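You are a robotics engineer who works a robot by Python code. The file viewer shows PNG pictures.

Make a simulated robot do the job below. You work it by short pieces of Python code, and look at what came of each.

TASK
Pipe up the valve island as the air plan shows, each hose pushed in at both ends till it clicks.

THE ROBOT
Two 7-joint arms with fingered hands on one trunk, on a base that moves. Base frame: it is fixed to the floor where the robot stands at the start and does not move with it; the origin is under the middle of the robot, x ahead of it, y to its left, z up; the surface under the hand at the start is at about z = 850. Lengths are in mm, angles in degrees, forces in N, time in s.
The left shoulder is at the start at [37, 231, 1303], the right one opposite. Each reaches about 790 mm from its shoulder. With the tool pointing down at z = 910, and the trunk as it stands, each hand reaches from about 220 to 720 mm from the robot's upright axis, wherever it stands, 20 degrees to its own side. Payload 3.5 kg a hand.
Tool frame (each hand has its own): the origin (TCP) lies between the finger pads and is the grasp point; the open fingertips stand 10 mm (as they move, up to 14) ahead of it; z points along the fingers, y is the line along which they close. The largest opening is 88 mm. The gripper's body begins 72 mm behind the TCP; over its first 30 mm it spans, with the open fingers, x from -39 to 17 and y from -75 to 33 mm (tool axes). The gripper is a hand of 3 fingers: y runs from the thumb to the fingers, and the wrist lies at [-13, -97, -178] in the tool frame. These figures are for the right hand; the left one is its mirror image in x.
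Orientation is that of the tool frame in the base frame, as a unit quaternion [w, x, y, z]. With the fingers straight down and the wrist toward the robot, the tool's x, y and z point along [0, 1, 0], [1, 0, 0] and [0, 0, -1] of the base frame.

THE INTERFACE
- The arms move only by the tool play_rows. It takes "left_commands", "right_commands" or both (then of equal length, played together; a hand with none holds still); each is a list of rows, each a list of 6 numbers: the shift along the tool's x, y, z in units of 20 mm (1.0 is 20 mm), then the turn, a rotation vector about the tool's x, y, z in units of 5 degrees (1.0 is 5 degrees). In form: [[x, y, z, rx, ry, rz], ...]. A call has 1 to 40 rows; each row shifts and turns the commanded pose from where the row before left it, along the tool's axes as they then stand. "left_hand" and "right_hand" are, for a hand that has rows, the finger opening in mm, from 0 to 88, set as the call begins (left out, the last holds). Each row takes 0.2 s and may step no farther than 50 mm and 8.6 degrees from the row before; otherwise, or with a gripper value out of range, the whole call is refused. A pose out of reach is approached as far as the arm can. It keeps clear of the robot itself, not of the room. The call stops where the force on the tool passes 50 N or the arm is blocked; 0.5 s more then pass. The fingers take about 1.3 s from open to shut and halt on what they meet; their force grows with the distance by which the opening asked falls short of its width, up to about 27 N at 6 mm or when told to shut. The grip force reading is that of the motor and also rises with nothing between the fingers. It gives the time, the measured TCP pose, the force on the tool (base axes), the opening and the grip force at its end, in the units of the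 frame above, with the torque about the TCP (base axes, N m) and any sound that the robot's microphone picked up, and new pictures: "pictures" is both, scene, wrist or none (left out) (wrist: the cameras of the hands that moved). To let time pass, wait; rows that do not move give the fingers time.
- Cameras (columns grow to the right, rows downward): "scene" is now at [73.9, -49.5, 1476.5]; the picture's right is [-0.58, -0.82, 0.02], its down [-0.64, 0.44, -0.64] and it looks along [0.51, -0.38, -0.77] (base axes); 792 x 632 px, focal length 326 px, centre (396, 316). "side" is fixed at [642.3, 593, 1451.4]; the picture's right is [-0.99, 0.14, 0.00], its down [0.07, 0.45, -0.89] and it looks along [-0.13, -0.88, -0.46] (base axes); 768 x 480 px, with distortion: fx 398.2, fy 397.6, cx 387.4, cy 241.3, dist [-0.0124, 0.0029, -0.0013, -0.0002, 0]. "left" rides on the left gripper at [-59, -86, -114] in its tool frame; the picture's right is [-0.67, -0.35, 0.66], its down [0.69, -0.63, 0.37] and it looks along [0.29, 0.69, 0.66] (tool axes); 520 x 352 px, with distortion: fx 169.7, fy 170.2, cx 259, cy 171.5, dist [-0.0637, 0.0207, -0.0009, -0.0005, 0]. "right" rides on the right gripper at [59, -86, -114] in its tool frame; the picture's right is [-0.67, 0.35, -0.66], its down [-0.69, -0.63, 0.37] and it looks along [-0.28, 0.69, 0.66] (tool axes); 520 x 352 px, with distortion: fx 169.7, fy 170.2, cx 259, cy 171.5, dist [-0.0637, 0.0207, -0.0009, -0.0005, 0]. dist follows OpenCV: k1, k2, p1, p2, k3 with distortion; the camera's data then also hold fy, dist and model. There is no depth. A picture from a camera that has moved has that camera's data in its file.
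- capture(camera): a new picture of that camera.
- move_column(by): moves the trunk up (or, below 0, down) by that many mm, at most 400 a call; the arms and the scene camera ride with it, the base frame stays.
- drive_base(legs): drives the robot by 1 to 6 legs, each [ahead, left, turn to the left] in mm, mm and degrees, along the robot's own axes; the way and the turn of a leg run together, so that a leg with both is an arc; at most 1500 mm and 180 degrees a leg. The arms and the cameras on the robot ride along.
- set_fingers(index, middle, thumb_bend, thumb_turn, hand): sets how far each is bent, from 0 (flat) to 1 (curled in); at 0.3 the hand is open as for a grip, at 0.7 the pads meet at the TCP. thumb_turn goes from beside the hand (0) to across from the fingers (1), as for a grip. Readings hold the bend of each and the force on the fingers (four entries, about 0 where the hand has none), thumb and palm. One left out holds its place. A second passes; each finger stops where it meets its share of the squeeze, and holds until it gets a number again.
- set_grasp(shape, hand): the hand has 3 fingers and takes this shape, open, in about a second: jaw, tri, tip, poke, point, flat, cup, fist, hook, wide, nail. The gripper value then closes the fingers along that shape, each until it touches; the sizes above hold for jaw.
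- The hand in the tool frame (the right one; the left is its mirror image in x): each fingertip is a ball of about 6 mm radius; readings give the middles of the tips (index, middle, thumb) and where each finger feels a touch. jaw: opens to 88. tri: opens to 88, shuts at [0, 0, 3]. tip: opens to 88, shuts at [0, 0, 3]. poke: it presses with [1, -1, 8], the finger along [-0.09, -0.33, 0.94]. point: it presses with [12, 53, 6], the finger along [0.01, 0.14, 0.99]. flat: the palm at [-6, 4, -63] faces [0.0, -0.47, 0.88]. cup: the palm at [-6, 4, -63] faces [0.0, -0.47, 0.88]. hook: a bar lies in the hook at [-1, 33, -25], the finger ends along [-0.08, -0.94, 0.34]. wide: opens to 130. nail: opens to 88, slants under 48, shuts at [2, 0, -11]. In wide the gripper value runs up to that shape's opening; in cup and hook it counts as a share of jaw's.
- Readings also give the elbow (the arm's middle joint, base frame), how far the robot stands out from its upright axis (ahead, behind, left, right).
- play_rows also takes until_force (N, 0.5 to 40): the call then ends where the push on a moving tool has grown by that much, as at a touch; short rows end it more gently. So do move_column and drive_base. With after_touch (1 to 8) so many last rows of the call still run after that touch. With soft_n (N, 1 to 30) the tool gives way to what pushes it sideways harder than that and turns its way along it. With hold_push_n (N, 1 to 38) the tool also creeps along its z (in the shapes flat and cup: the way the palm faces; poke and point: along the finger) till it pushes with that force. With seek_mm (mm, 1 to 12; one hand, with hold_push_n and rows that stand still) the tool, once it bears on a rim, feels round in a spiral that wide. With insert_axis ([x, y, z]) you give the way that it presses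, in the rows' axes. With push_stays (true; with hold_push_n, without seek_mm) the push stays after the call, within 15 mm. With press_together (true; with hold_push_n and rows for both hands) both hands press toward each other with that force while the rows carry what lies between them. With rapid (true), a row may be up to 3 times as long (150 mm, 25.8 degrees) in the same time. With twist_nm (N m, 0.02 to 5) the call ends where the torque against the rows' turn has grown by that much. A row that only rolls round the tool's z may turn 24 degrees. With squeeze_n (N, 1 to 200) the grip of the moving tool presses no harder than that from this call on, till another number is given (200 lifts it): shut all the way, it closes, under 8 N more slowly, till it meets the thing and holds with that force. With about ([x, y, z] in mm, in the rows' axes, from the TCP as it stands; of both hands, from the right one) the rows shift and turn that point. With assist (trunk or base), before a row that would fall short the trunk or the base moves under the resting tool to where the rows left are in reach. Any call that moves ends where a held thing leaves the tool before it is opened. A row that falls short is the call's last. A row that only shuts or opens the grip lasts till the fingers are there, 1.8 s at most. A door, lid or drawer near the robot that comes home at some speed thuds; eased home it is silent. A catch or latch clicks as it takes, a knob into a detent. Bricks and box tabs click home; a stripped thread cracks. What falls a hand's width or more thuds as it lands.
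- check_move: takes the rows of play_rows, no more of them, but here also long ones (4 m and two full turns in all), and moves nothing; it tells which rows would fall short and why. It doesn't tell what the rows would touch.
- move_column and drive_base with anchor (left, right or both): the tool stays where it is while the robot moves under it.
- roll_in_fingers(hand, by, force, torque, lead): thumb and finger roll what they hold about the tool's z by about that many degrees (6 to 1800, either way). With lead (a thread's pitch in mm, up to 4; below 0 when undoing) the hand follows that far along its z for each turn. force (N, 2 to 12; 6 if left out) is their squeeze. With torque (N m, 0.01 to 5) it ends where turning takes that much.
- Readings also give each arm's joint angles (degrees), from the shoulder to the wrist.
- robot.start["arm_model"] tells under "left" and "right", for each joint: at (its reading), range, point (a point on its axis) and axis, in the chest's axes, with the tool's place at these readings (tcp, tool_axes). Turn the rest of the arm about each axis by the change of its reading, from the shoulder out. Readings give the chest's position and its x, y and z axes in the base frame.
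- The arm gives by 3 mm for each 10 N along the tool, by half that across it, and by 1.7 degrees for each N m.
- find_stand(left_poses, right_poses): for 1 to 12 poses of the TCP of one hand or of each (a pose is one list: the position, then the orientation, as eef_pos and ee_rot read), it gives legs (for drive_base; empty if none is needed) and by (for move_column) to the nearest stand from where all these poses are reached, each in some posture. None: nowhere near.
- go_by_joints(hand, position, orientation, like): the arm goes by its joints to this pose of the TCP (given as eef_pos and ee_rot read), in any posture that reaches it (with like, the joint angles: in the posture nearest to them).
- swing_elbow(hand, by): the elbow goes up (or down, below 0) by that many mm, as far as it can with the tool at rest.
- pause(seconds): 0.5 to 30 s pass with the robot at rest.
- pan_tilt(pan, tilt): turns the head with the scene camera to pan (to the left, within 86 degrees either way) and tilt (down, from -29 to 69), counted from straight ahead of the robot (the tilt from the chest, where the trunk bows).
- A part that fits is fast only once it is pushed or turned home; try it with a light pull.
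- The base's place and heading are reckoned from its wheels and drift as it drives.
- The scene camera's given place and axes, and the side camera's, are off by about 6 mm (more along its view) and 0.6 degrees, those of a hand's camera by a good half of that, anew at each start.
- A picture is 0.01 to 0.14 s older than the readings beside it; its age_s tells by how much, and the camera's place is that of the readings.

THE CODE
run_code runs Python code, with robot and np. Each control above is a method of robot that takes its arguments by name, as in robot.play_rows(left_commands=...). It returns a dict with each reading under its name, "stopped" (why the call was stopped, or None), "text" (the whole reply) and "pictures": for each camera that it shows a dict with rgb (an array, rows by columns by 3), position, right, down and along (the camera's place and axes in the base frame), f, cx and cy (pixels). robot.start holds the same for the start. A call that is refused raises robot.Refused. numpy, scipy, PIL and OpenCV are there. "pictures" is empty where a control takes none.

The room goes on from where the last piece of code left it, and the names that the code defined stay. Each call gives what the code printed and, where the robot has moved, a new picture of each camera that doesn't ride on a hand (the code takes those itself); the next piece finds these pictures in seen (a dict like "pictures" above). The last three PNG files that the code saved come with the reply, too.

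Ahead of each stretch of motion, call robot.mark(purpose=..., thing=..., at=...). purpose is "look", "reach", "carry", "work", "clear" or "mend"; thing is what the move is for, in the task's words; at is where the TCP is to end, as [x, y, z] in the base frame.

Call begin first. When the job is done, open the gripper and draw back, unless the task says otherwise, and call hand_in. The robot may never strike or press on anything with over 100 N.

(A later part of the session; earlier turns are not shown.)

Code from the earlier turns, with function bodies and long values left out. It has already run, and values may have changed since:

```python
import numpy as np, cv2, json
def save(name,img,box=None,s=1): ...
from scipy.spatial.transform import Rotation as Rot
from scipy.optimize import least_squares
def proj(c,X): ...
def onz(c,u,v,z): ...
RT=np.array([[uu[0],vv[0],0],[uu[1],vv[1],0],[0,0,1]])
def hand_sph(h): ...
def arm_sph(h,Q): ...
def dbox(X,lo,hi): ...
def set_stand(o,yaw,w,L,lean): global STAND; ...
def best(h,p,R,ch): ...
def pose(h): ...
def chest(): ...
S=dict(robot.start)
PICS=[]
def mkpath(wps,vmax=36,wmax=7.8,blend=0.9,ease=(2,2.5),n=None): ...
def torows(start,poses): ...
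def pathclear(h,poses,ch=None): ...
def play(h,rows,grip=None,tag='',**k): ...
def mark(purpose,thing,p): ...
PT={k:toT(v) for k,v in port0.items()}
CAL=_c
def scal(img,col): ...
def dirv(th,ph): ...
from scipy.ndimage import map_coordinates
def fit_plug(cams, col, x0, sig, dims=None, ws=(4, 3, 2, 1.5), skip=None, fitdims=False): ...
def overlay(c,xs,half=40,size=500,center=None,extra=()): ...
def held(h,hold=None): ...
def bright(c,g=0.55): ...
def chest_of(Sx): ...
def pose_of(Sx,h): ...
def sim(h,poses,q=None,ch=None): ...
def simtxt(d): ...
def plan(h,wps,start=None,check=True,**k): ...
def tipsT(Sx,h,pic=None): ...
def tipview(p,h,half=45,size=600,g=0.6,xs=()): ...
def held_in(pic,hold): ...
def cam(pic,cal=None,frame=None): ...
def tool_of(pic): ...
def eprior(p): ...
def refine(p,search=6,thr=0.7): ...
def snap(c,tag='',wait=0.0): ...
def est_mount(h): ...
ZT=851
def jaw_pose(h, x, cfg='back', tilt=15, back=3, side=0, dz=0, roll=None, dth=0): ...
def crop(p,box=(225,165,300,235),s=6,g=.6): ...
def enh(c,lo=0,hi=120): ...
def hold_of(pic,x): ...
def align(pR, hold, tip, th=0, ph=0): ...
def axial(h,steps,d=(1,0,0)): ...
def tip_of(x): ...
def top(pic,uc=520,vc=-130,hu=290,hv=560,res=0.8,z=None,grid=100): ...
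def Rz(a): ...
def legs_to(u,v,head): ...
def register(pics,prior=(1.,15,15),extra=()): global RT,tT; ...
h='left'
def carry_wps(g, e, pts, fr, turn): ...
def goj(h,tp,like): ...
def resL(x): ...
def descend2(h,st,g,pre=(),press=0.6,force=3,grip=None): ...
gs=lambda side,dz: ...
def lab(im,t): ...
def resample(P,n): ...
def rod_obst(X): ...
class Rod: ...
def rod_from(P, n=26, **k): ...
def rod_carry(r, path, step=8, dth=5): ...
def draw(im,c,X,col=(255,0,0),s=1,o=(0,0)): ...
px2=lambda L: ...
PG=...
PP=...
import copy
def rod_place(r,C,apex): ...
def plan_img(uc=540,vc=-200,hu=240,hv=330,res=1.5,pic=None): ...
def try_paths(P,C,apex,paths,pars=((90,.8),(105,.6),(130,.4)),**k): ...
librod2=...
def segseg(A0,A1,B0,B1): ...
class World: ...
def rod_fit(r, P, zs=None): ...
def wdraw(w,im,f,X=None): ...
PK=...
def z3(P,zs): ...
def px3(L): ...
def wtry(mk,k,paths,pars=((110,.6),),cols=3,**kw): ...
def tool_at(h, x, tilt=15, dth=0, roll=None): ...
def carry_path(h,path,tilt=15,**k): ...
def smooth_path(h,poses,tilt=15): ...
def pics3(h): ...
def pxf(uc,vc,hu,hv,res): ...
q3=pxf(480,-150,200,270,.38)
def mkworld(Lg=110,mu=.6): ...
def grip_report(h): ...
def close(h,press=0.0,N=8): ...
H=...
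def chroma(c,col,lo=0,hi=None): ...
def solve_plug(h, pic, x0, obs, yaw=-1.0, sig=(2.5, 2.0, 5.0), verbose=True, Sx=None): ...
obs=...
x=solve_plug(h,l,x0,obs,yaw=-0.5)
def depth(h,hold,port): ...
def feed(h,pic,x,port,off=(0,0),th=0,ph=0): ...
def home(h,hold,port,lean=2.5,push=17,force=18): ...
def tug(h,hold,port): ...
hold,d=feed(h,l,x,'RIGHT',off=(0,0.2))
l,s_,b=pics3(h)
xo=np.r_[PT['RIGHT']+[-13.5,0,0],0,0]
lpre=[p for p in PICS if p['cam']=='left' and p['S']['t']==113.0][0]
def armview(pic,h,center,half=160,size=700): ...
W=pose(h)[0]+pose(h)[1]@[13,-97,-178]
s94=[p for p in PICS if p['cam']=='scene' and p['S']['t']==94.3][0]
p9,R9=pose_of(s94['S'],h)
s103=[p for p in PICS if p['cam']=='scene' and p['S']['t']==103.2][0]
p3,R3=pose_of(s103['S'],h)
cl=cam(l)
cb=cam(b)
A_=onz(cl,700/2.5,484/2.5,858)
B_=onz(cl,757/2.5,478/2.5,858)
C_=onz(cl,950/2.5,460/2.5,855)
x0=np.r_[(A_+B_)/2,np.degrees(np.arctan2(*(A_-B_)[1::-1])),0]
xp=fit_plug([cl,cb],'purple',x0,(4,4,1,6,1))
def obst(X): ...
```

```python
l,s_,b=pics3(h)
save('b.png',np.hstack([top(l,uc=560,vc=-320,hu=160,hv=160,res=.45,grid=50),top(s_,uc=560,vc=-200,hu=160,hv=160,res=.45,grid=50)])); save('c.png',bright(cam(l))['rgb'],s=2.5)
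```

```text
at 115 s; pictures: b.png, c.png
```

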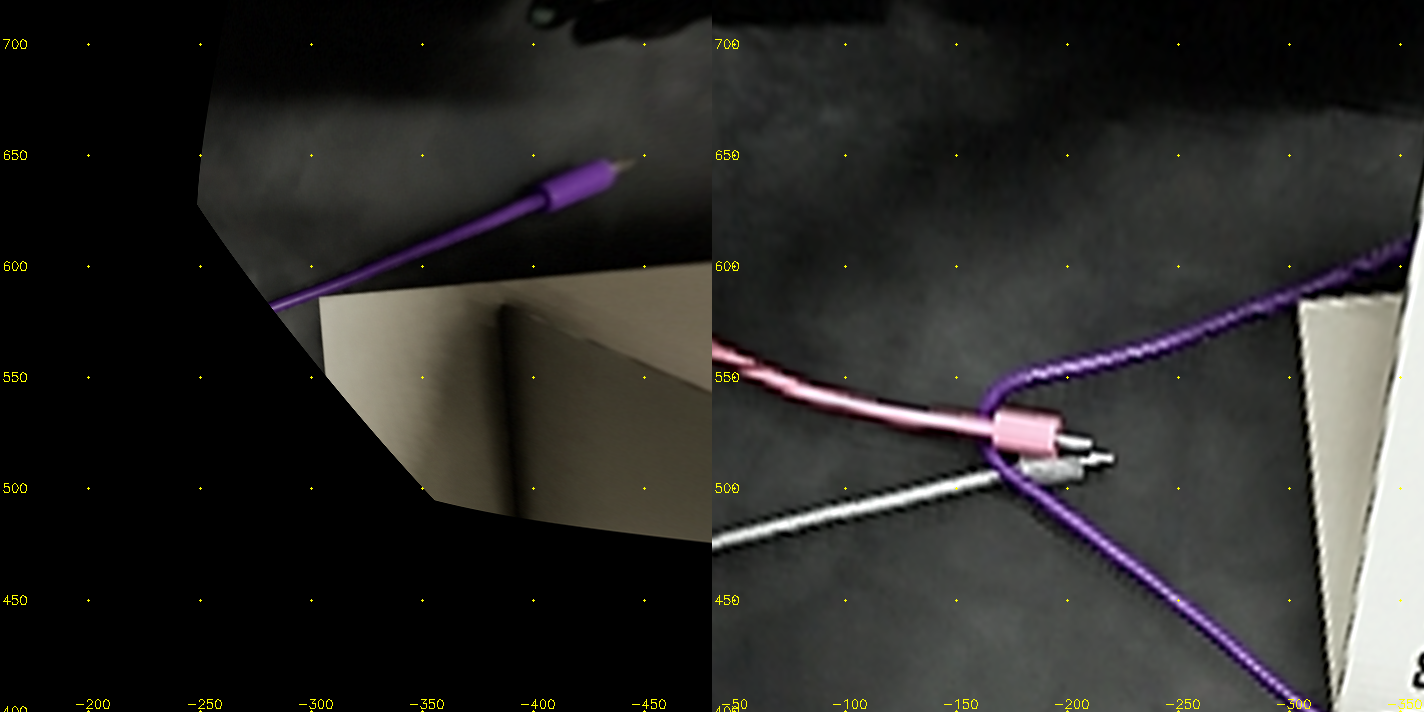

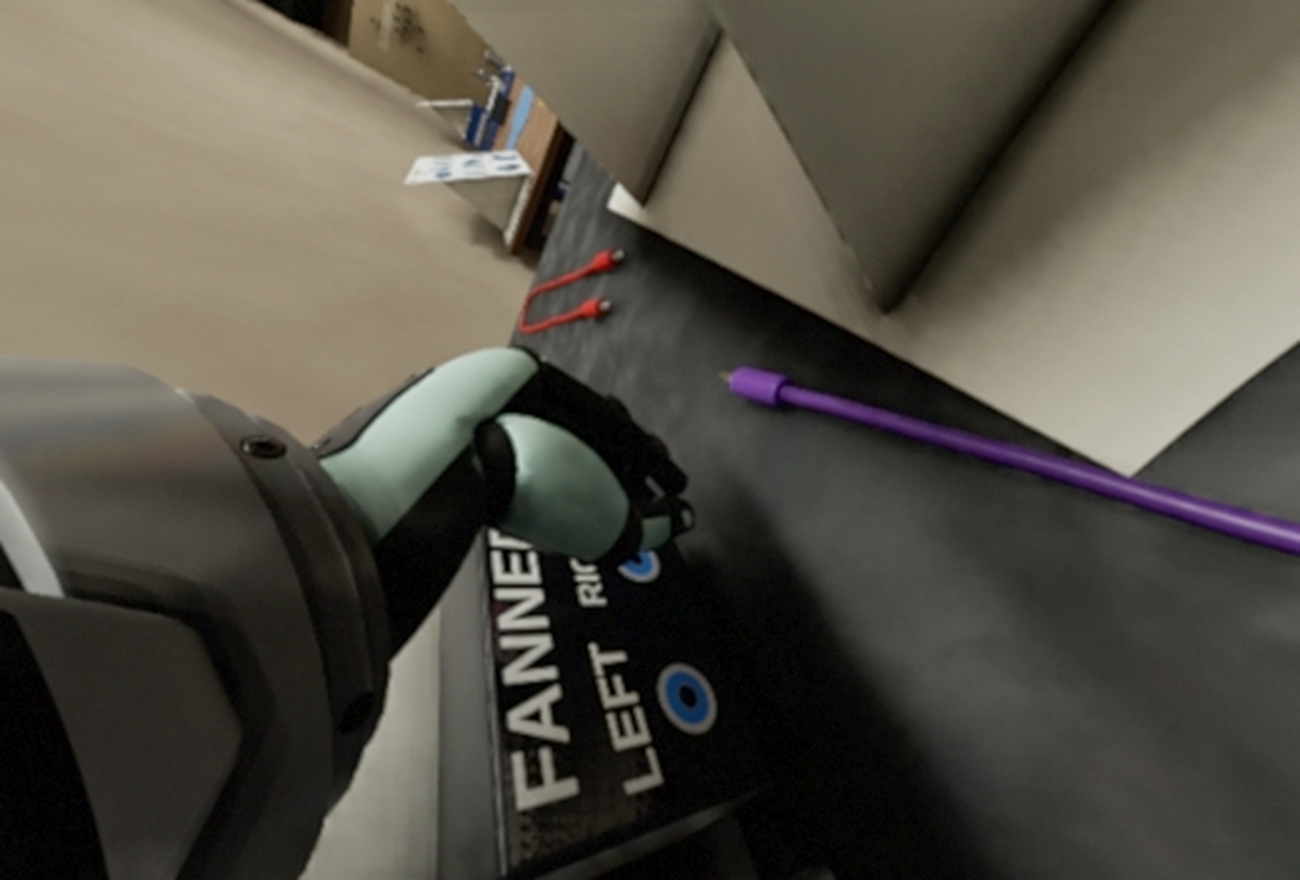

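```python
xp=fit_plug([cam(l),cam(b)],'purple',[636,-418,858,-68,0],(4,4,1,6,1)); print(xp); ch=chest()
for tl in (0,8,15,22,30):
  for roll in (None,-8):
    o=[]
    for dth in (0,10,20,30,40):
        g=jaw_pose(h,xp,'back',tl,back=4.5,dth=dth,roll=None if roll is None else -roll); bb=best(h,*g,ch); pc=pathclear(h,[g])[0]
        o.append((dth,pc[0],pc[1][:3],pc[2],None if bb is None else round(bb['arm'])))
    print(tl,roll,o)
```

```text
[ 635.2 -414.3  858.4  -67.7   -0.1    7.    26. ]
0 None [(0, -9, 'low', 2, None), (10, -7, 'low', 2, None), (20, -5, 'isl', 0, None), (30, -17, 'isl', 0, None), (40, -21, 'isl', 0, None)]
0 -8 [(0, 7, 'isl', 9, None), (10, 9, 'low', 2, None), (20, 11, 'low', 2, None), (30, 7, 'isl', 0, None), (40, 4, 'isl', 0, None)]
8 None [(0, -9, 'low', 9, None), (10, -14, 'isl', 0, None), (20, -25, 'isl', 0, None), (30, -23, 'isl', 0, 5), (40, -9, 'isl', 0, 23)]
8 -8 [(0, 7, 'ssu', 6, None), (10, 7, 'isl', 0, None), (20, 4, 'isl', 0, None), (30, 7, 'isl', 0, 19), (40, 13, 'isl', 0, 29)]
15 None [(0, -21, 'isl', 0, None), (10, -34, 'isl', 0, None), (20, -28, 'isl', 0, 2), (30, -11, 'isl', 0, 25), (40, 8, 'isl', 0, 39)]
15 -8 [(0, -2, 'isl', 0, None), (10, -2, 'isl', 0, 14), (20, 4, 'isl', 0, 23), (30, 9, 'ssu', 5, 38), (40, 12, 'ssu', 5, 39)]
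22 None [(0, -42, 'isl', 0, None), (10, -36, 'isl', 0, None), (20, -16, 'isl', 0, 22), (30, 4, 'isl', 0, 41), (40, 13, 'ssu', 5, 57)]
22 -8 [(0, -12, 'isl', 0, 9), (10, -2, 'isl', 0, 23), (20, 3, 'ssu', 5, 36), (30, 5, 'ssu', 5, 45), (40, 7, 'ssu', 5, 33)]
30 None [(0, -47, 'isl', 0, None), (10, -26, 'isl', 0, 14), (20, -3, 'isl', 0, 36), (30, 8, 'ssu', 5, 56), (40, 8, 'ssu', 5, 65)]
30 -8 [(0, -11, 'isl', 0, 25), (10, 0, 'ssu', 5, 41), (20, -1, 'ssu', 5, 50), (30, -1, 'ssu', 5, 42), (40, 1, 'ssu', 5, 28)]
at 115 s; pictures: none, as the robot has not moved
```

```python
save('a.png',top(s_,uc=480,vc=-150,hu=200,hv=270,res=0.38,grid=50))
LP={}
for p in PICS:
    if p['cam']=='left' and p['S']['t']>90: LP[p['S']['t']]=p
print(list(LP))
def tipcrop(p,g=.55,box=(235,145,310,240),s=6):
    im=crop(p,box,s,g); T_,_,_=tipsT(p['S'],'left',p)
    for t in T_:
        q=(proj(cam(p),t)[0]+.5-box[:2])*s-.5; cv2.circle(im,(int(q[0]*16),int(q[1]*16)),24,(255,0,0),-1,cv2.LINE_AA,4)
    cv2.putText(im,str(p['S']['t']),(5,20),0,.7,(0,255,255),2); return im
save('b.png',np.hstack([tipcrop(LP[t]) for t in (94.3,96.5,105.8)]))
```

```text
[94.3, 96.5, 99.4, 103.2, 105.8, 109.2, 113.0, 114.3]
at 115 s; pictures: a.png, b.png
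```

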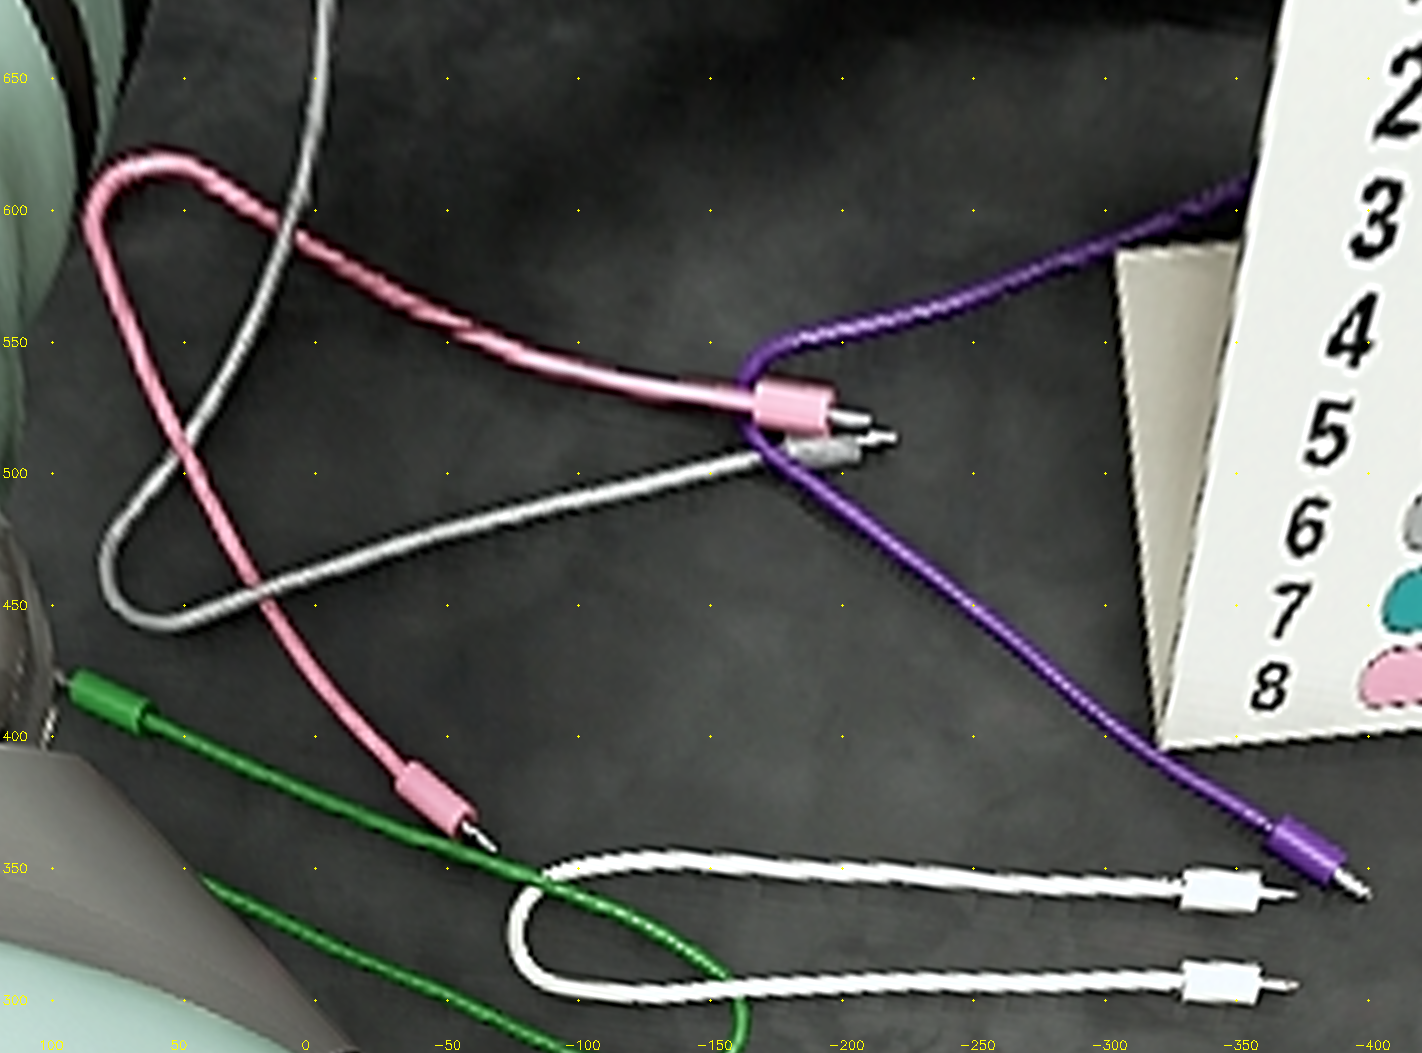

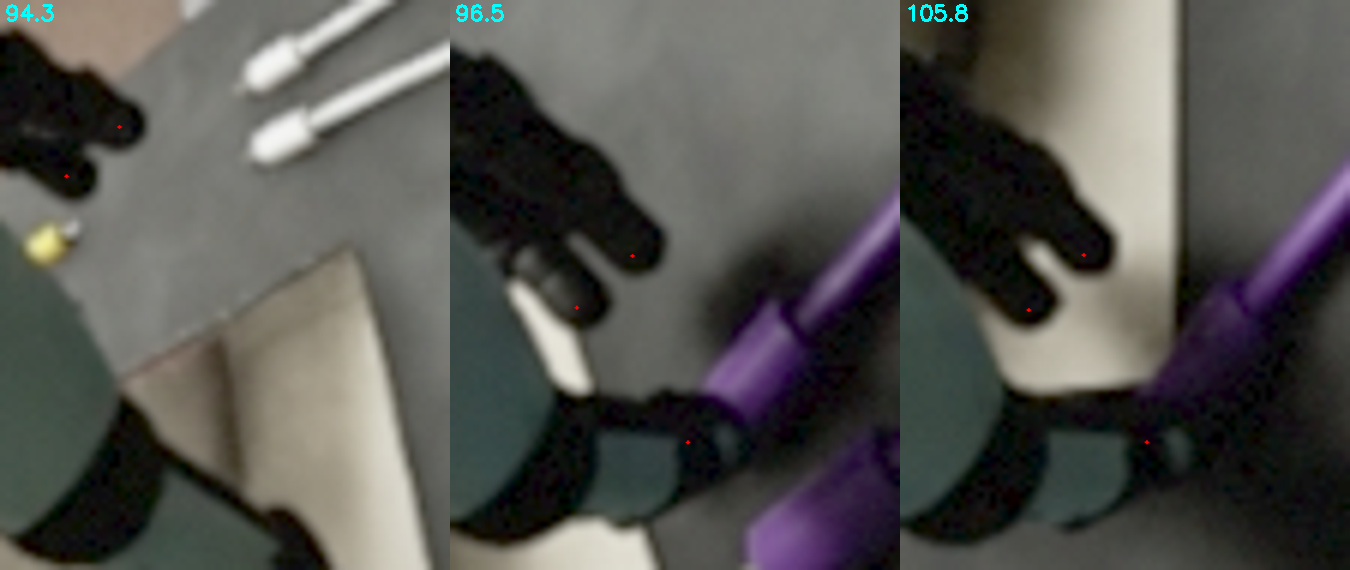

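```python
est_mount('left')
TIPOBS=[(94.3,0,(121,125)),(94.3,1,(73,175)),(96.5,0,(636-450,246)),(96.5,1,(582-450,301)),(105.8,0,(1088-900,246)),(105.8,1,(1031-900,300))]
def calib_left(extra_pics=(),tipobs=TIPOBS):
    old=[p for p in PICS if p['cam']=='left' and p.get('obs') and p['S']['t']<90]; ps=[old[0],old[-1]]+[p for t,p in LP.items() if p.get('obs')]+list(extra_pics); pri=[eprior(p) for p in ps]
    def res(x):
        r=[x[:6]/[2,2,3,.25,.25,.25],x[6:9]/[.7,.7,.4]]
        for j,p in enumerate(ps):
            e=x[9+6*j:15+6*j]; c=cam(p,x[:6]+e); ks=list(p['obs']); r.append((e-pri[j][0])/pri[j][1])
            r.append((proj(c,np.array([PT[k] for k in ks])+(x[6:9] if j>1 else 0))-np.array([p['obs'][k] for k in ks])).ravel()/0.15)
        for t,i,px in tipobs:
            p=LP[t]; c=cam(p,x[:6]); q=dict(p); q['e']=np.zeros(6); T_,_,_=tipsT(p['S'],'left',q); r.append((proj(c,T_[i])[0]-((np.array(px)+.5)/6-.5+[235,145]))/0.6)
        return np.concatenate(r)
    s=least_squares(res,np.r_[CAL['left'],0,0,0,np.concatenate([m for m,_ in pri])],loss='soft_l1',f_scale=2.); sd=np.sqrt(np.diag(np.linalg.pinv(s.jac.T@s.jac)))
    print(CAL['left'].round(2).tolist(),'->',s.x[:9].round(2).tolist(),'sd',sd[:9].round(2).tolist(),'tips',(s.fun[-2*len(tipobs):]*.6).round(1)); return s.x
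xc=calib_left(); CAL['left']=xc[:6].copy(); print([ (t,list(p['obs'])) for t,p in LP.items()])
refine(lpre); x0=held_in(lpre,H); print(tool_of(lpre)[0])
x=solve_plug(h,lpre,x0,[('pt',cam(lpre),-13,obs[0][3],0.5)]+obs[1:],yaw=-0.5,sig=(1.5,2,5)); print(tip_of(x)-PT['RIGHT'])
lpost=[p for p in PICS if p['cam']=='left' and p['S']['t']==114.3][0]; refine(lpost); print(tip_of(held_in(lpost,hold_of(lpre,x)))-PT['RIGHT'])
```

```text
left [ -58.5  -85.8 -114.1] [1.  1.1 0.9]
[-0.21, -1.36, -4.63, -0.43, -0.19, -0.04] -> [-0.55, -0.04, -4.3, -0.31, -0.23, -0.08, -0.42, 0.37, 0.09] sd [0.3, 0.4, 0.54, 0.08, 0.06, 0.06, 0.48, 0.47, 0.33] tips [ 0.1 -0.6 -0.7 -0.6 -0.2  0.7 -0.5  0.2 -0.3  0.5  0.   0.7]
[(94.3, []), (96.5, []), (99.4, []), (103.2, []), (105.8, ['LEFT', 'RIGHT']), (109.2, ['RIGHT']), (113.0, ['LEFT']), (114.3, ['LEFT'])]
[ 667.8 -374.   906.6]
x [ 670.2 -373.3  901.8    0.8    0.5] d [-1.4  0.9 -1.3  1.   0.3] tip sd [0.6 1.1 1.1] res [-0.9 -0.6  0.1  0.2 -0.2  0.   0.4 -0.1 -0.3]
[-9.6 -0.3 -0.8]
[-1.5  0.3 -1.1]
at 115 s; pictures: none, as the robot has not moved
```

```python
src=librod2.replace("            Jf=np.zeros((w.M,3,o))","            if pull is not None:\n                for i_,t_ in pull: G[i_]+=300*(X[i_]-t_); H[i_]+=300*np.eye(3)\n            Jf=np.zeros((w.M,3,o))"); librod2=src; exec(librod2)
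def wdrag(w,k,at,path,step=5,dth=3):
    r=w.rods[k]; m=(r.X[:-1]+r.X[1:])/2; i=int(np.linalg.norm(m[:,:2]-at,axis=1).argmin()); o=w.sl[k].start+i; C=m[i]; d=(r.X[i+1]-r.X[i])/2; cur=np.zeros(4); w.log=[w.X()]
    for p in path:
        p=np.array(p,float); n=max(1,int(np.ceil(max(np.linalg.norm((p-cur)[:3])/step,abs(p[3]-cur[3])/dth))))
        for j in range(n):
            x=cur+(p-cur)*(j+1)/n; e=Rz(x[3])@d; w.step(pull=[(o,C+x[:3]-e),(o+1,C+x[:3]+e)])
        cur=p; w.log.append(w.X())
    for j in range(25): w.step()
    w.log.append(w.X())
def head(w,k): r=w.rods[k]; a=-r.F[0][:,0]; return np.r_[(r.X[0]+r.X[1])/2,np.degrees(np.arctan2(a[1],a[0]))]
def ends(w): return {k:[head(w,k).round().astype(int).tolist(),r.end()[:4].round().astype(int).tolist()] for k,r in w.rods.items()}
CPU=[(630.3,-402.3,858)]+q3([(1250,183,4),(1100,245,3),(950,300,3),(800,335,4),(755,365,5),(745,410,6),(772,455,13),(850,515,11),(1000,625,5),(1160,750,4),(1275,828,7)])
CPK=q3([(757,402,13),(735,399,12.5),(620,380,7),(450,320,3),(295,237,3),(210,180,5),(150,163,8),(97,205,9),(115,295,10),(185,455,9.5),(260,592,3),(325,692,4),(402,772,7)])
CGR=[(681,-21,903),(640,-17,897),(600,-3,885),(565,16,873),(535,33,861),(505,52,854),(487,70,854),(462,79,855),(444,64,857),(445,45,859),(456,20,860),(478,-50,854),(496,-125,854),(508,-180,858)]
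def mkworld(Lg=110,mu=.6):
    pu=rod_fit(rod_from(PP[::-1],Lg=Lg,mu=mu),CPU); pk=rod_fit(rod_from(PK,Lg=Lg,mu=mu),CPK); gr=rod_fit(rod_from(PG,Lg=Lg,mu=mu),CGR)
    w=World(dict(purple=pu,pink=pk,grey=gr),dict(grey=(PT['OPEN']+[-1,0,0],Rz(180))))
    for i in range(10): w.step()
    return w
def wview(w,X=None,**kw):
    im,f=plan_img(**kw); return wdraw(w,(im*.5).astype(np.uint8),f,X)
def grid(ims,cols=3):
    ims=list(ims)
    while len(ims)%cols: ims.append(ims[-1]*0)
    return np.vstack([np.hstack(ims[i:i+cols]) for i in range(0,len(ims),cols)])
w=mkworld(); print(ends(w)); ims=[wview(w,pic=s_,uc=490)]
for at,path in [((568,-250),[(-40,120,0,0)]),((568,-250),[(-40,80,0,0),(-120,100,0,15)]),((465,-230),[(20,60,0,0),(-20,170,0,20)]),((465,-230),[(-30,40,0,0),(-80,150,0,30)]),((465,-230),[(0,0,40,0),(-30,100,50,20),(-100,130,30,50),(-110,130,0,60)])]:
    w=mkworld(); wdrag(w,'purple',np.array(at),path); print(ends(w)); ims.append(wview(w,pic=s_,uc=490))
save('a.png',grid(ims))
```

```text
{'purple': [[636, -411, 858, -57], [363, -375, 858, -121]], 'pink': [[525, -177, 874, -105], [371, -37, 859, -142]], 'grey': [[694, -21, 903, 0], [508, -195, 858, -80]]}
{'purple': [[590, -297, 859, -58], [401, -318, 859, -106]], 'pink': [[514, -171, 868, -110], [369, -36, 859, -145]], 'grey': [[694, -21, 903, 0], [509, -194, 858, -80]]}
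{'purple': [[556, -291, 859, -43], [392, -342, 859, -89]], 'pink': [[498, -166, 858, -118], [368, -35, 859, -145]], 'grey': [[694, -21, 903, 0], [430, -192, 859, -90]]}
{'purple': [[560, -298, 858, -70], [388, -255, 858, -108]], 'pink': [[519, -151, 859, -104], [370, -35, 859, -146]], 'grey': [[694, -21, 903, 0], [512, -194, 859, -77]]}
{'purple': [[542, -272, 858, -62], [368, -267, 858, -95]], 'pink': [[520, -174, 858, -108], [369, -35, 859, -145]], 'grey': [[694, -21, 903, 0], [496, -194, 859, -78]]}
{'purple': [[552, -226, 859, -45], [390, -285, 858, -80]], 'pink': [[534, -178, 858, -102], [368, -36, 858, -145]], 'grey': [[694, -21, 903, 0], [502, -196, 858, -82]]}
at 115 s; pictures: a.png
```

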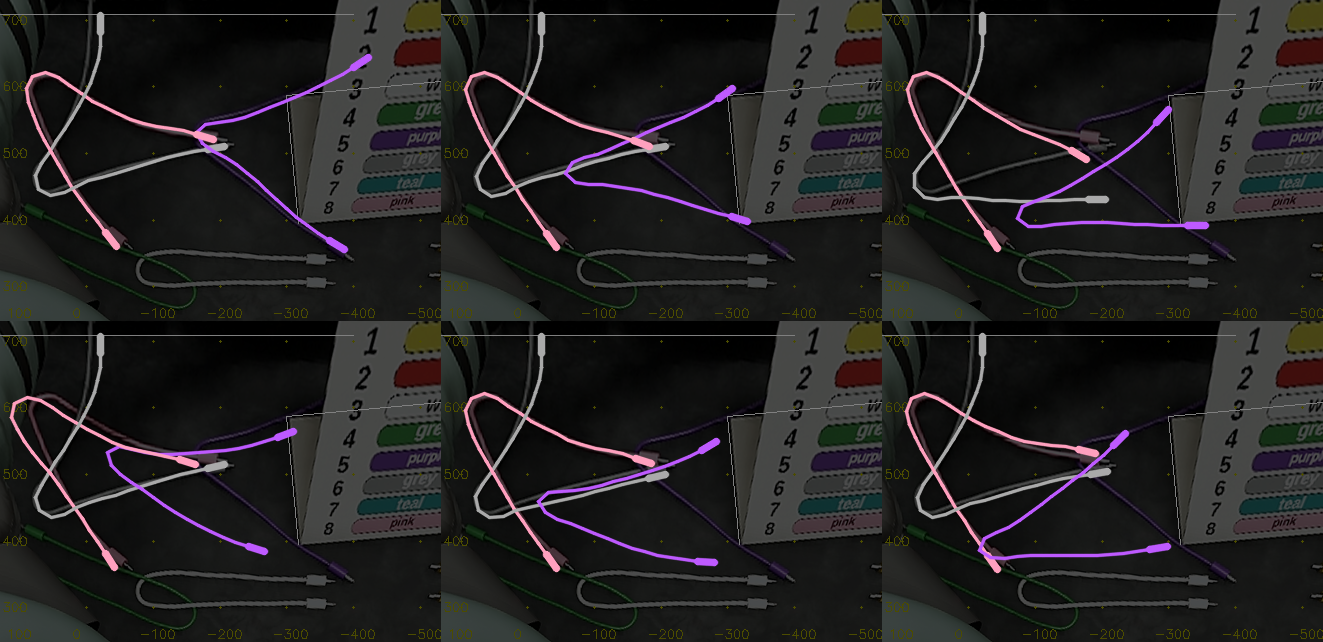

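```python
def flip(w,k):
    r=w.rods[k]; Q=np.diag([-1.,-1,1]); F=r.F[::-1]@Q; X=r.X[::-1].copy(); r.rest=Q@np.transpose(r.rest[::-1],(0,2,1))@Q
    r.th=Rot.from_matrix(np.transpose(r.rest,(0,2,1))@np.transpose(F[:-1],(0,2,1))@F[1:]).as_rotvec(); r.put(X[0],F[0]); return w
def dragged(Lg=110,mu=.6):
    w=mkworld(Lg,mu); wdrag(w,'purple',np.array((470,-222)),[(-25,45,0,5),(-70,150,0,35)]); return w
W0={p:dragged(*p) for p in ((90,.8),(110,.6),(130,.4))}
for p,w in W0.items(): print(ends(w))
E_=[(640,-355,906,0),(694,-372.6,903,0)]; ims=[]
for fl,path in [(0,[(545,-272,880,-60),(600,-300,900,-20)]+E_),(1,[(370,-265,885,-90),(380,-230,930,-30),(480,-225,930,0),(620,-275,915,0)]+E_),(1,[(370,-265,885,-90),(370,-200,980,-20),(480,-200,980,10),(620,-260,920,5)]+E_)]:
    for p,w0 in W0.items():
        w=copy.deepcopy(w0)
        if fl: flip(w,'purple')
        w.carry('purple',path); M=np.abs(np.array(w.mom)); print(ends(w),(M.max(0)/1e3).round(),(M[-1]/1e3).round()); ims.append(wview(w,pic=s_,uc=490))
save('a.png',grid(ims)); save('b.png',grid([wview(w,pic=s_,uc=490) for w in W0.values()]))
```

```text
{'purple': [[574, -310, 858, -56], [381, -269, 858, -85]], 'pink': [[522, -177, 862, -106], [370, -36, 859, -142]], 'grey': [[694, -21, 903, 0], [504, -195, 858, -82]]}
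{'purple': [[548, -284, 858, -62], [374, -271, 858, -99]], 'pink': [[521, -172, 859, -106], [369, -35, 859, -145]], 'grey': [[694, -21, 903, 0], [500, -195, 859, -80]]}
{'purple': [[535, -257, 859, -63], [387, -265, 858, -93]], 'pink': [[475, -140, 865, -124], [369, -34, 859, -147]], 'grey': [[694, -21, 903, 0], [495, -193, 859, -78]]}
{'purple': [[694, -373, 903, 0], [364, -271, 858, -125]], 'pink': [[523, -178, 858, -107], [369, -35, 859, -144]], 'grey': [[694, -21, 903, 0], [501, -196, 859, -84]]} [ 2.  7. 12.] [ 1.  6. 12.]
{'purple': [[694, -373, 903, 0], [350, -283, 858, -144]], 'pink': [[523, -174, 858, -107], [368, -35, 859, -147]], 'grey': [[694, -21, 903, 0], [501, -196, 858, -80]]} [ 3.  9. 21.] [ 3.  8. 15.]
{'purple': [[694, -373, 903, 0], [364, -342, 858, -126]], 'pink': [[550, -187, 865, -100], [363, -43, 858, -151]], 'grey': [[694, -21, 903, 0], [521, -210, 858, -75]]} [ 4. 12. 31.] [ 3. 11. 30.]
{'purple': [[694, -373, 903, 0], [575, -357, 859, -110]], 'pink': [[551, -179, 858, -90], [368, -35, 859, -146]], 'grey': [[694, -21, 903, 0], [508, -198, 858, -79]]} [ 3. 10. 15.] [0. 7. 8.]
{'purple': [[694, -373, 903, 0], [664, -417, 858, -54]], 'pink': [[524, -171, 858, -107], [367, -34, 859, -149]], 'grey': [[694, -21, 903, 0], [499, -197, 858, -79]]} [ 3. 15. 23.] [ 1.  9. 10.]
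{'purple': [[694, -373, 903, 0], [683, -96, 858, 32]], 'pink': [[552, -186, 868, -99], [362, -45, 858, -152]], 'grey': [[694, -21, 903, 0], [523, -213, 858, -75]]} [ 4. 20. 30.] [ 0. 12. 20.]
{'purple': [[694, -373, 903, 0], [578, -356, 859, -109]], 'pink': [[550, -179, 858, -91], [368, -35, 859, -146]], 'grey': [[694, -21, 903, 0], [506, -198, 858, -79]]} [ 4. 16. 16.] [0. 7. 8.]
{'purple': [[694, -373, 903, 0], [678, -404, 858, -47]], 'pink': [[521, -170, 858, -108], [367, -34, 859, -149]], 'grey': [[694, -21, 903, 0], [495, -198, 858, -81]]} [ 5. 23. 23.] [ 1.  9. 10.]
{'purple': [[694, -373, 903, 0], [658, -79, 858, 40]], 'pink': [[541, -184, 869, -102], [361, -42, 859, -152]], 'grey': [[694, -21, 903, 0], [521, -209, 858, -75]]} [ 7. 31. 33.] [ 0. 12. 19.]
at 115 s; pictures: a.png, b.png
```

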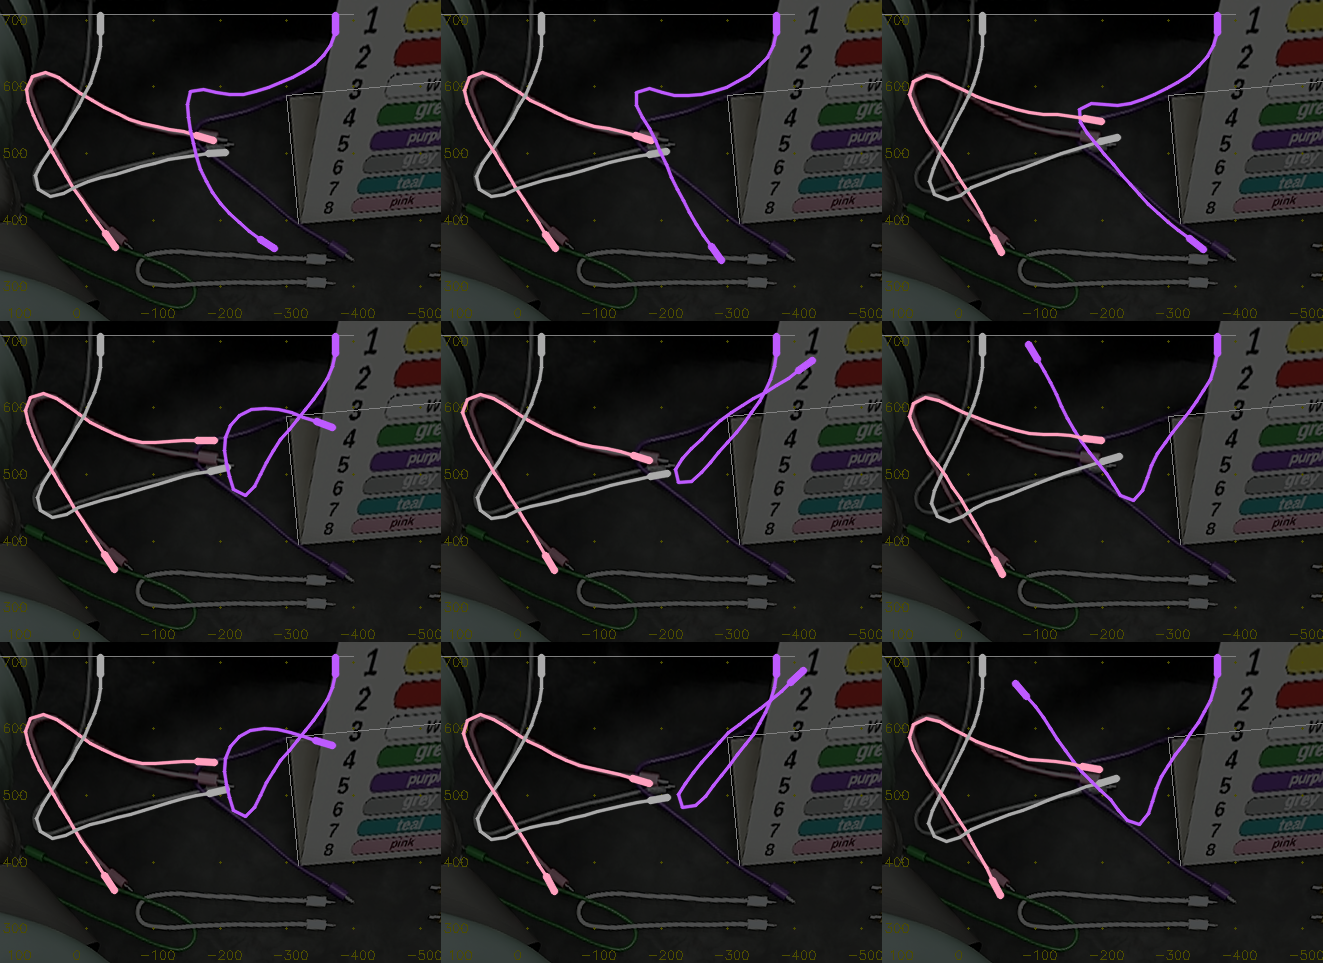

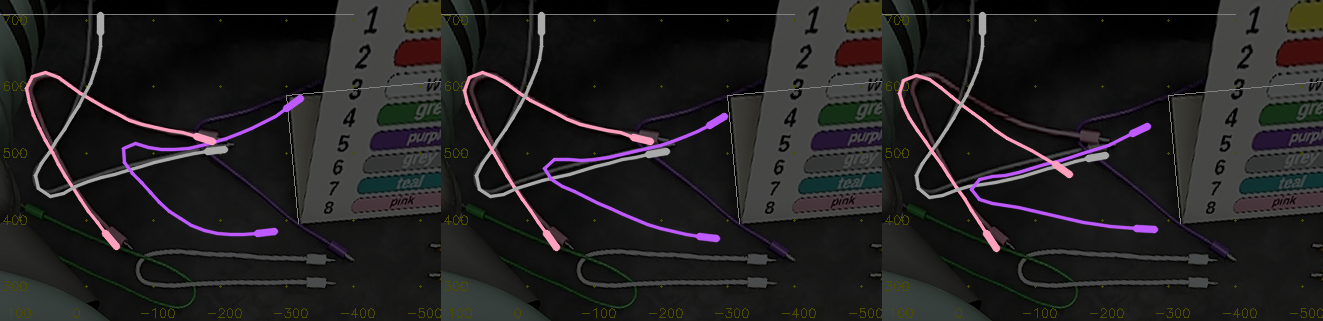

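```python
s2=snap('scene')
def hose_pt(cs,col,u,v,th,z=855):
    # side offset and height of a hose near (u,v) from several cameras
    a=dirv(th,0); n=np.array([-a[1],a[0],0]); A=[];B=[]
    for c in cs:
        F=scal(c['rgb'],col); t=np.arange(-14,14.01,.25); X=np.array([u,v,z])+t[:,None]*n; pr=0
        for s in (-6,0,6): p=proj(c,X+s*a); pr=pr+map_coordinates(F,[p[:,1],p[:,0]],order=1)
        pr=np.maximum(pr-(np.median(pr)+pr.max())/2,0); t0=(pr*t).sum()/pr.sum(); e=c['position']-[u,v,z]; A.append([1,-(e@n)/e[2]]); B.append(t0)
    s=np.linalg.lstsq(np.vstack([A,[0,.05]]),np.r_[B,0],rcond=None)[0]; return np.array([u,v,z])+s[0]*n+[0,0,s[1]]
for u_,v_ in [(484,-204),(472,-220),(455,-243)]: print(hose_pt([cam(s2),cam(b)],'purple',u_,v_,-127).round(1))
for dth in (0,15,25,35):
    for tl in (0,8):
        g=jaw_pose(h,[472,-220,858,-127,0],'back',tl,back=0,dth=dth); print(dth,tl,pathclear(h,[g,(g[0]+[0,0,30],g[1])])[0],end='; ')
```

```text
[ 484.2 -204.1  855.4]
[ 472.5 -220.3  853.9]
[ 456.6 -244.2  850.5]
0 0 (-26, 'plan', 0); 0 8 (-2, 'plan', 0); 15 0 (-2, 'plan', 0); 15 8 (23, 'plan', 0); 25 0 (14, 'plan', 0); 25 8 (23, 'table', 6); 35 0 (22, 'table', 6); 35 8 (23, 'table', 6);
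at 115 s; pictures: none, as the robot has not moved
```

```python
xh=np.array([474,-218.2,858,-127,0]); g=jaw_pose(h,xh,'back',5,back=0,dth=20,roll=0.5); p,R=pose(h)
wps=[(p+[-25,10,8],R),(np.array([600,-262,935.]),Rz(-15)@R),(np.array([520,-212,925.]),Rz(30)@g[1]),(g[0]+[0,0,22],g[1])]
rows,poses,ok=plan(h,wps,vmax=40,wmax=8.3,ease=(2,3))
dw=[(g[0]+[-22,45,0],Rz(5)@g[1]),(g[0]+[-68,140,0],Rz(30)@g[1])]
d=sim(h,poses+mkpath([g]+dw)); print(simtxt(d))
if ok and d['err']<.02:
    mark('mend','purple hose',g[0])
    r=play(h,rows,grip=23,squeeze_n=4)
    r=descend2(h,poses[-1],g,press=0.8); grip_report(h)
    l=snap('left'); save('a.png',tipview(l,h,60,650))
```

```text
17 rows; every row is in reach | err 0.000 arm 41(row 0) hand 23 self 222 limit 38 q4min 71 q6min 52 dq 12 end [51, 67, -62, 93, -102, 106, 24] (23, 'island', 0)
err 0.000 arm 41(row 0) hand 22 self 162 limit 24 q4min 71 q6min 52 dq 12 end [11, 94, -46, 120, -80, 64, 50]
left T [ 474.6 -219.2  883. ] q [  51.   67.  -62.   93. -101.  106.   23.] elbow [ 500.   22. 1151.] F [ 0.2 -0.5  0.1] w 21.9 gf 0.1 t 118.8
   {"left joints allow a turn about the tool's z of": [150.0, -130.0]}
left T [ 473.9 -218.6  861.4] q [  49.   65.  -63.   90. -102.  104.   23.] elbow [ 500.   18. 1139.] F [-0.4 -0.4  1.2] w 22.1 gf 0.1 t 121.7
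   {'left_touch': [[-8.5, 18.2, 10.1], None, None], "left joints allow a turn about the tool's z of": [150.0, -130.0], 'a touch in row 10; it went on from row 12': ''}
  F [1.3, 0.1, 0.0] tips [[-4.6, 17.1, 3.1], [8.3, 17.1, 3.0], [0.4, -17.9, 3.4]] touch-tip [[-3.9, 1.1, 7.0], None, None]
at 122 s; pictures: scene, side, a.png
```

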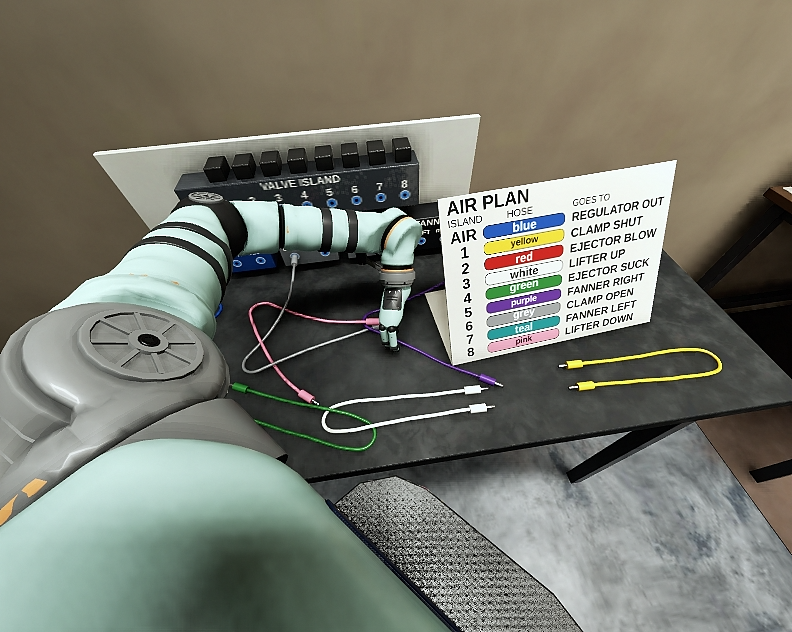

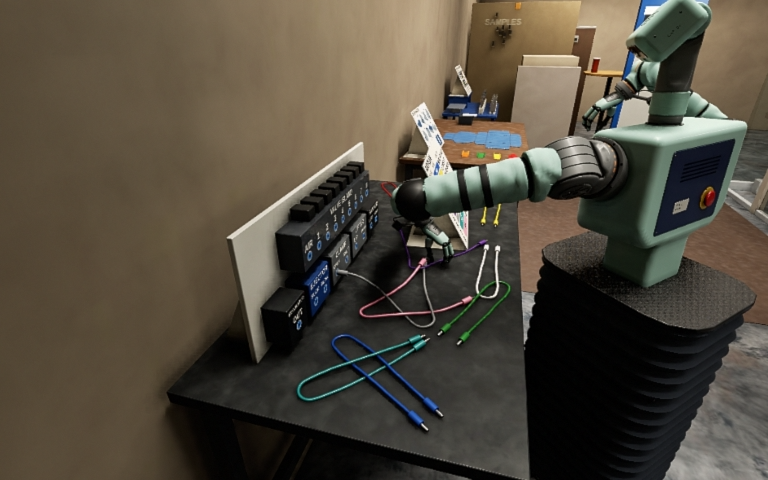

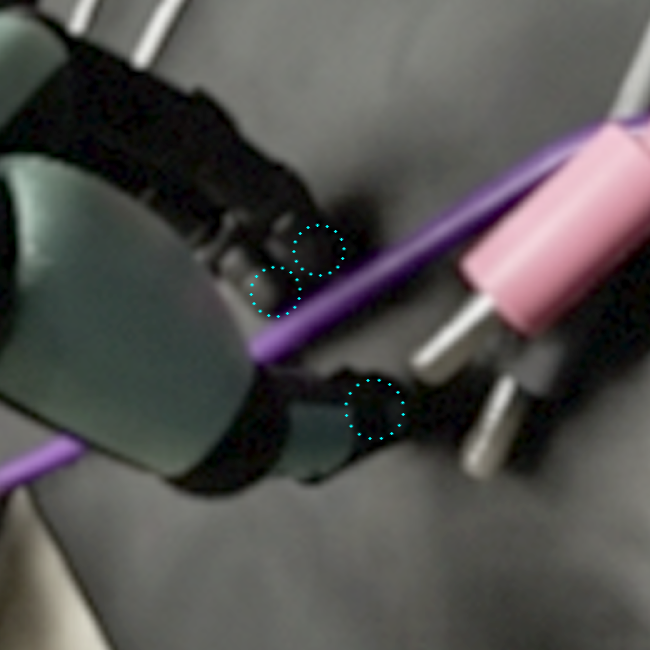

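```python
R=pose(h)[1]; r=play(h,[[float(v) for v in R.T@[0,0,-.5]/20]+[0,0,0]]+[[0]*6]*3,grip=0,squeeze_n=4); grip_report(h)
rows=torows(g,mkpath([g]+dw,vmax=22,wmax=6,ease=(2,2)))
if S['left_finger forces'][4]>1:
    r=play(h,rows); grip_report(h)
l,s_,b=pics3(h); save('a.png',top(s_,uc=480,vc=-150,hu=200,hv=270,res=0.5,grid=50)); save('b.png',bright(cam(l))['rgb'],s=2)
```

```text
left T [ 473.9 -218.9  861.7] q [  50.   65.  -63.   90. -102.  104.   23.] elbow [ 500.   18. 1139.] F [-1.2  0.1  4. ] w 0.1 gf 3.6 t 123.3
   {'left_mean force': [-0.84, 0.44, 4.44], 'left_touch': [[-10.5, 5.6, 10.7], None, [-3.0, -12.6, 10.9]], 'right_mean force': [0.29, -0.11, 0.04], "left joints allow a turn about the tool's z of": [150.0, -130.0]}
  F [2.4, 0.0, 1.6] tips [[-6.4, 4.6, 3.7], [9.9, 5.8, 5.4], [0.1, -9.0, 3.8]] touch-tip [[-4.1, 1.0, 7.0], None, [-3.1, -3.6, 7.1]]
left T [405.5 -80.7 861.8] q [ 12.  94. -46. 120. -80.  64.  49.] elbow [ 444.  167. 1215.] F [ 0.8 -1.4  7.4] w 0.1 gf 4.1 t 125.6
   {'left_touch': [[-8.8, 6.1, 10.1], [6.3, 5.2, 12.4], [-2.3, -12.8, 10.9]], "left joints allow a turn about the tool's z of": [130.0, -130.0]}
  F [3.2, 0.4, 3.3] tips [[-6.5, 3.9, 5.0], [9.9, 5.8, 5.4], [0.1, -9.0, 3.8]] touch-tip [[-2.3, 2.2, 5.1], [-3.6, -0.6, 7.0], [-2.4, -3.8, 7.1]]
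at 126 s; pictures: scene, side, a.png, b.png
```

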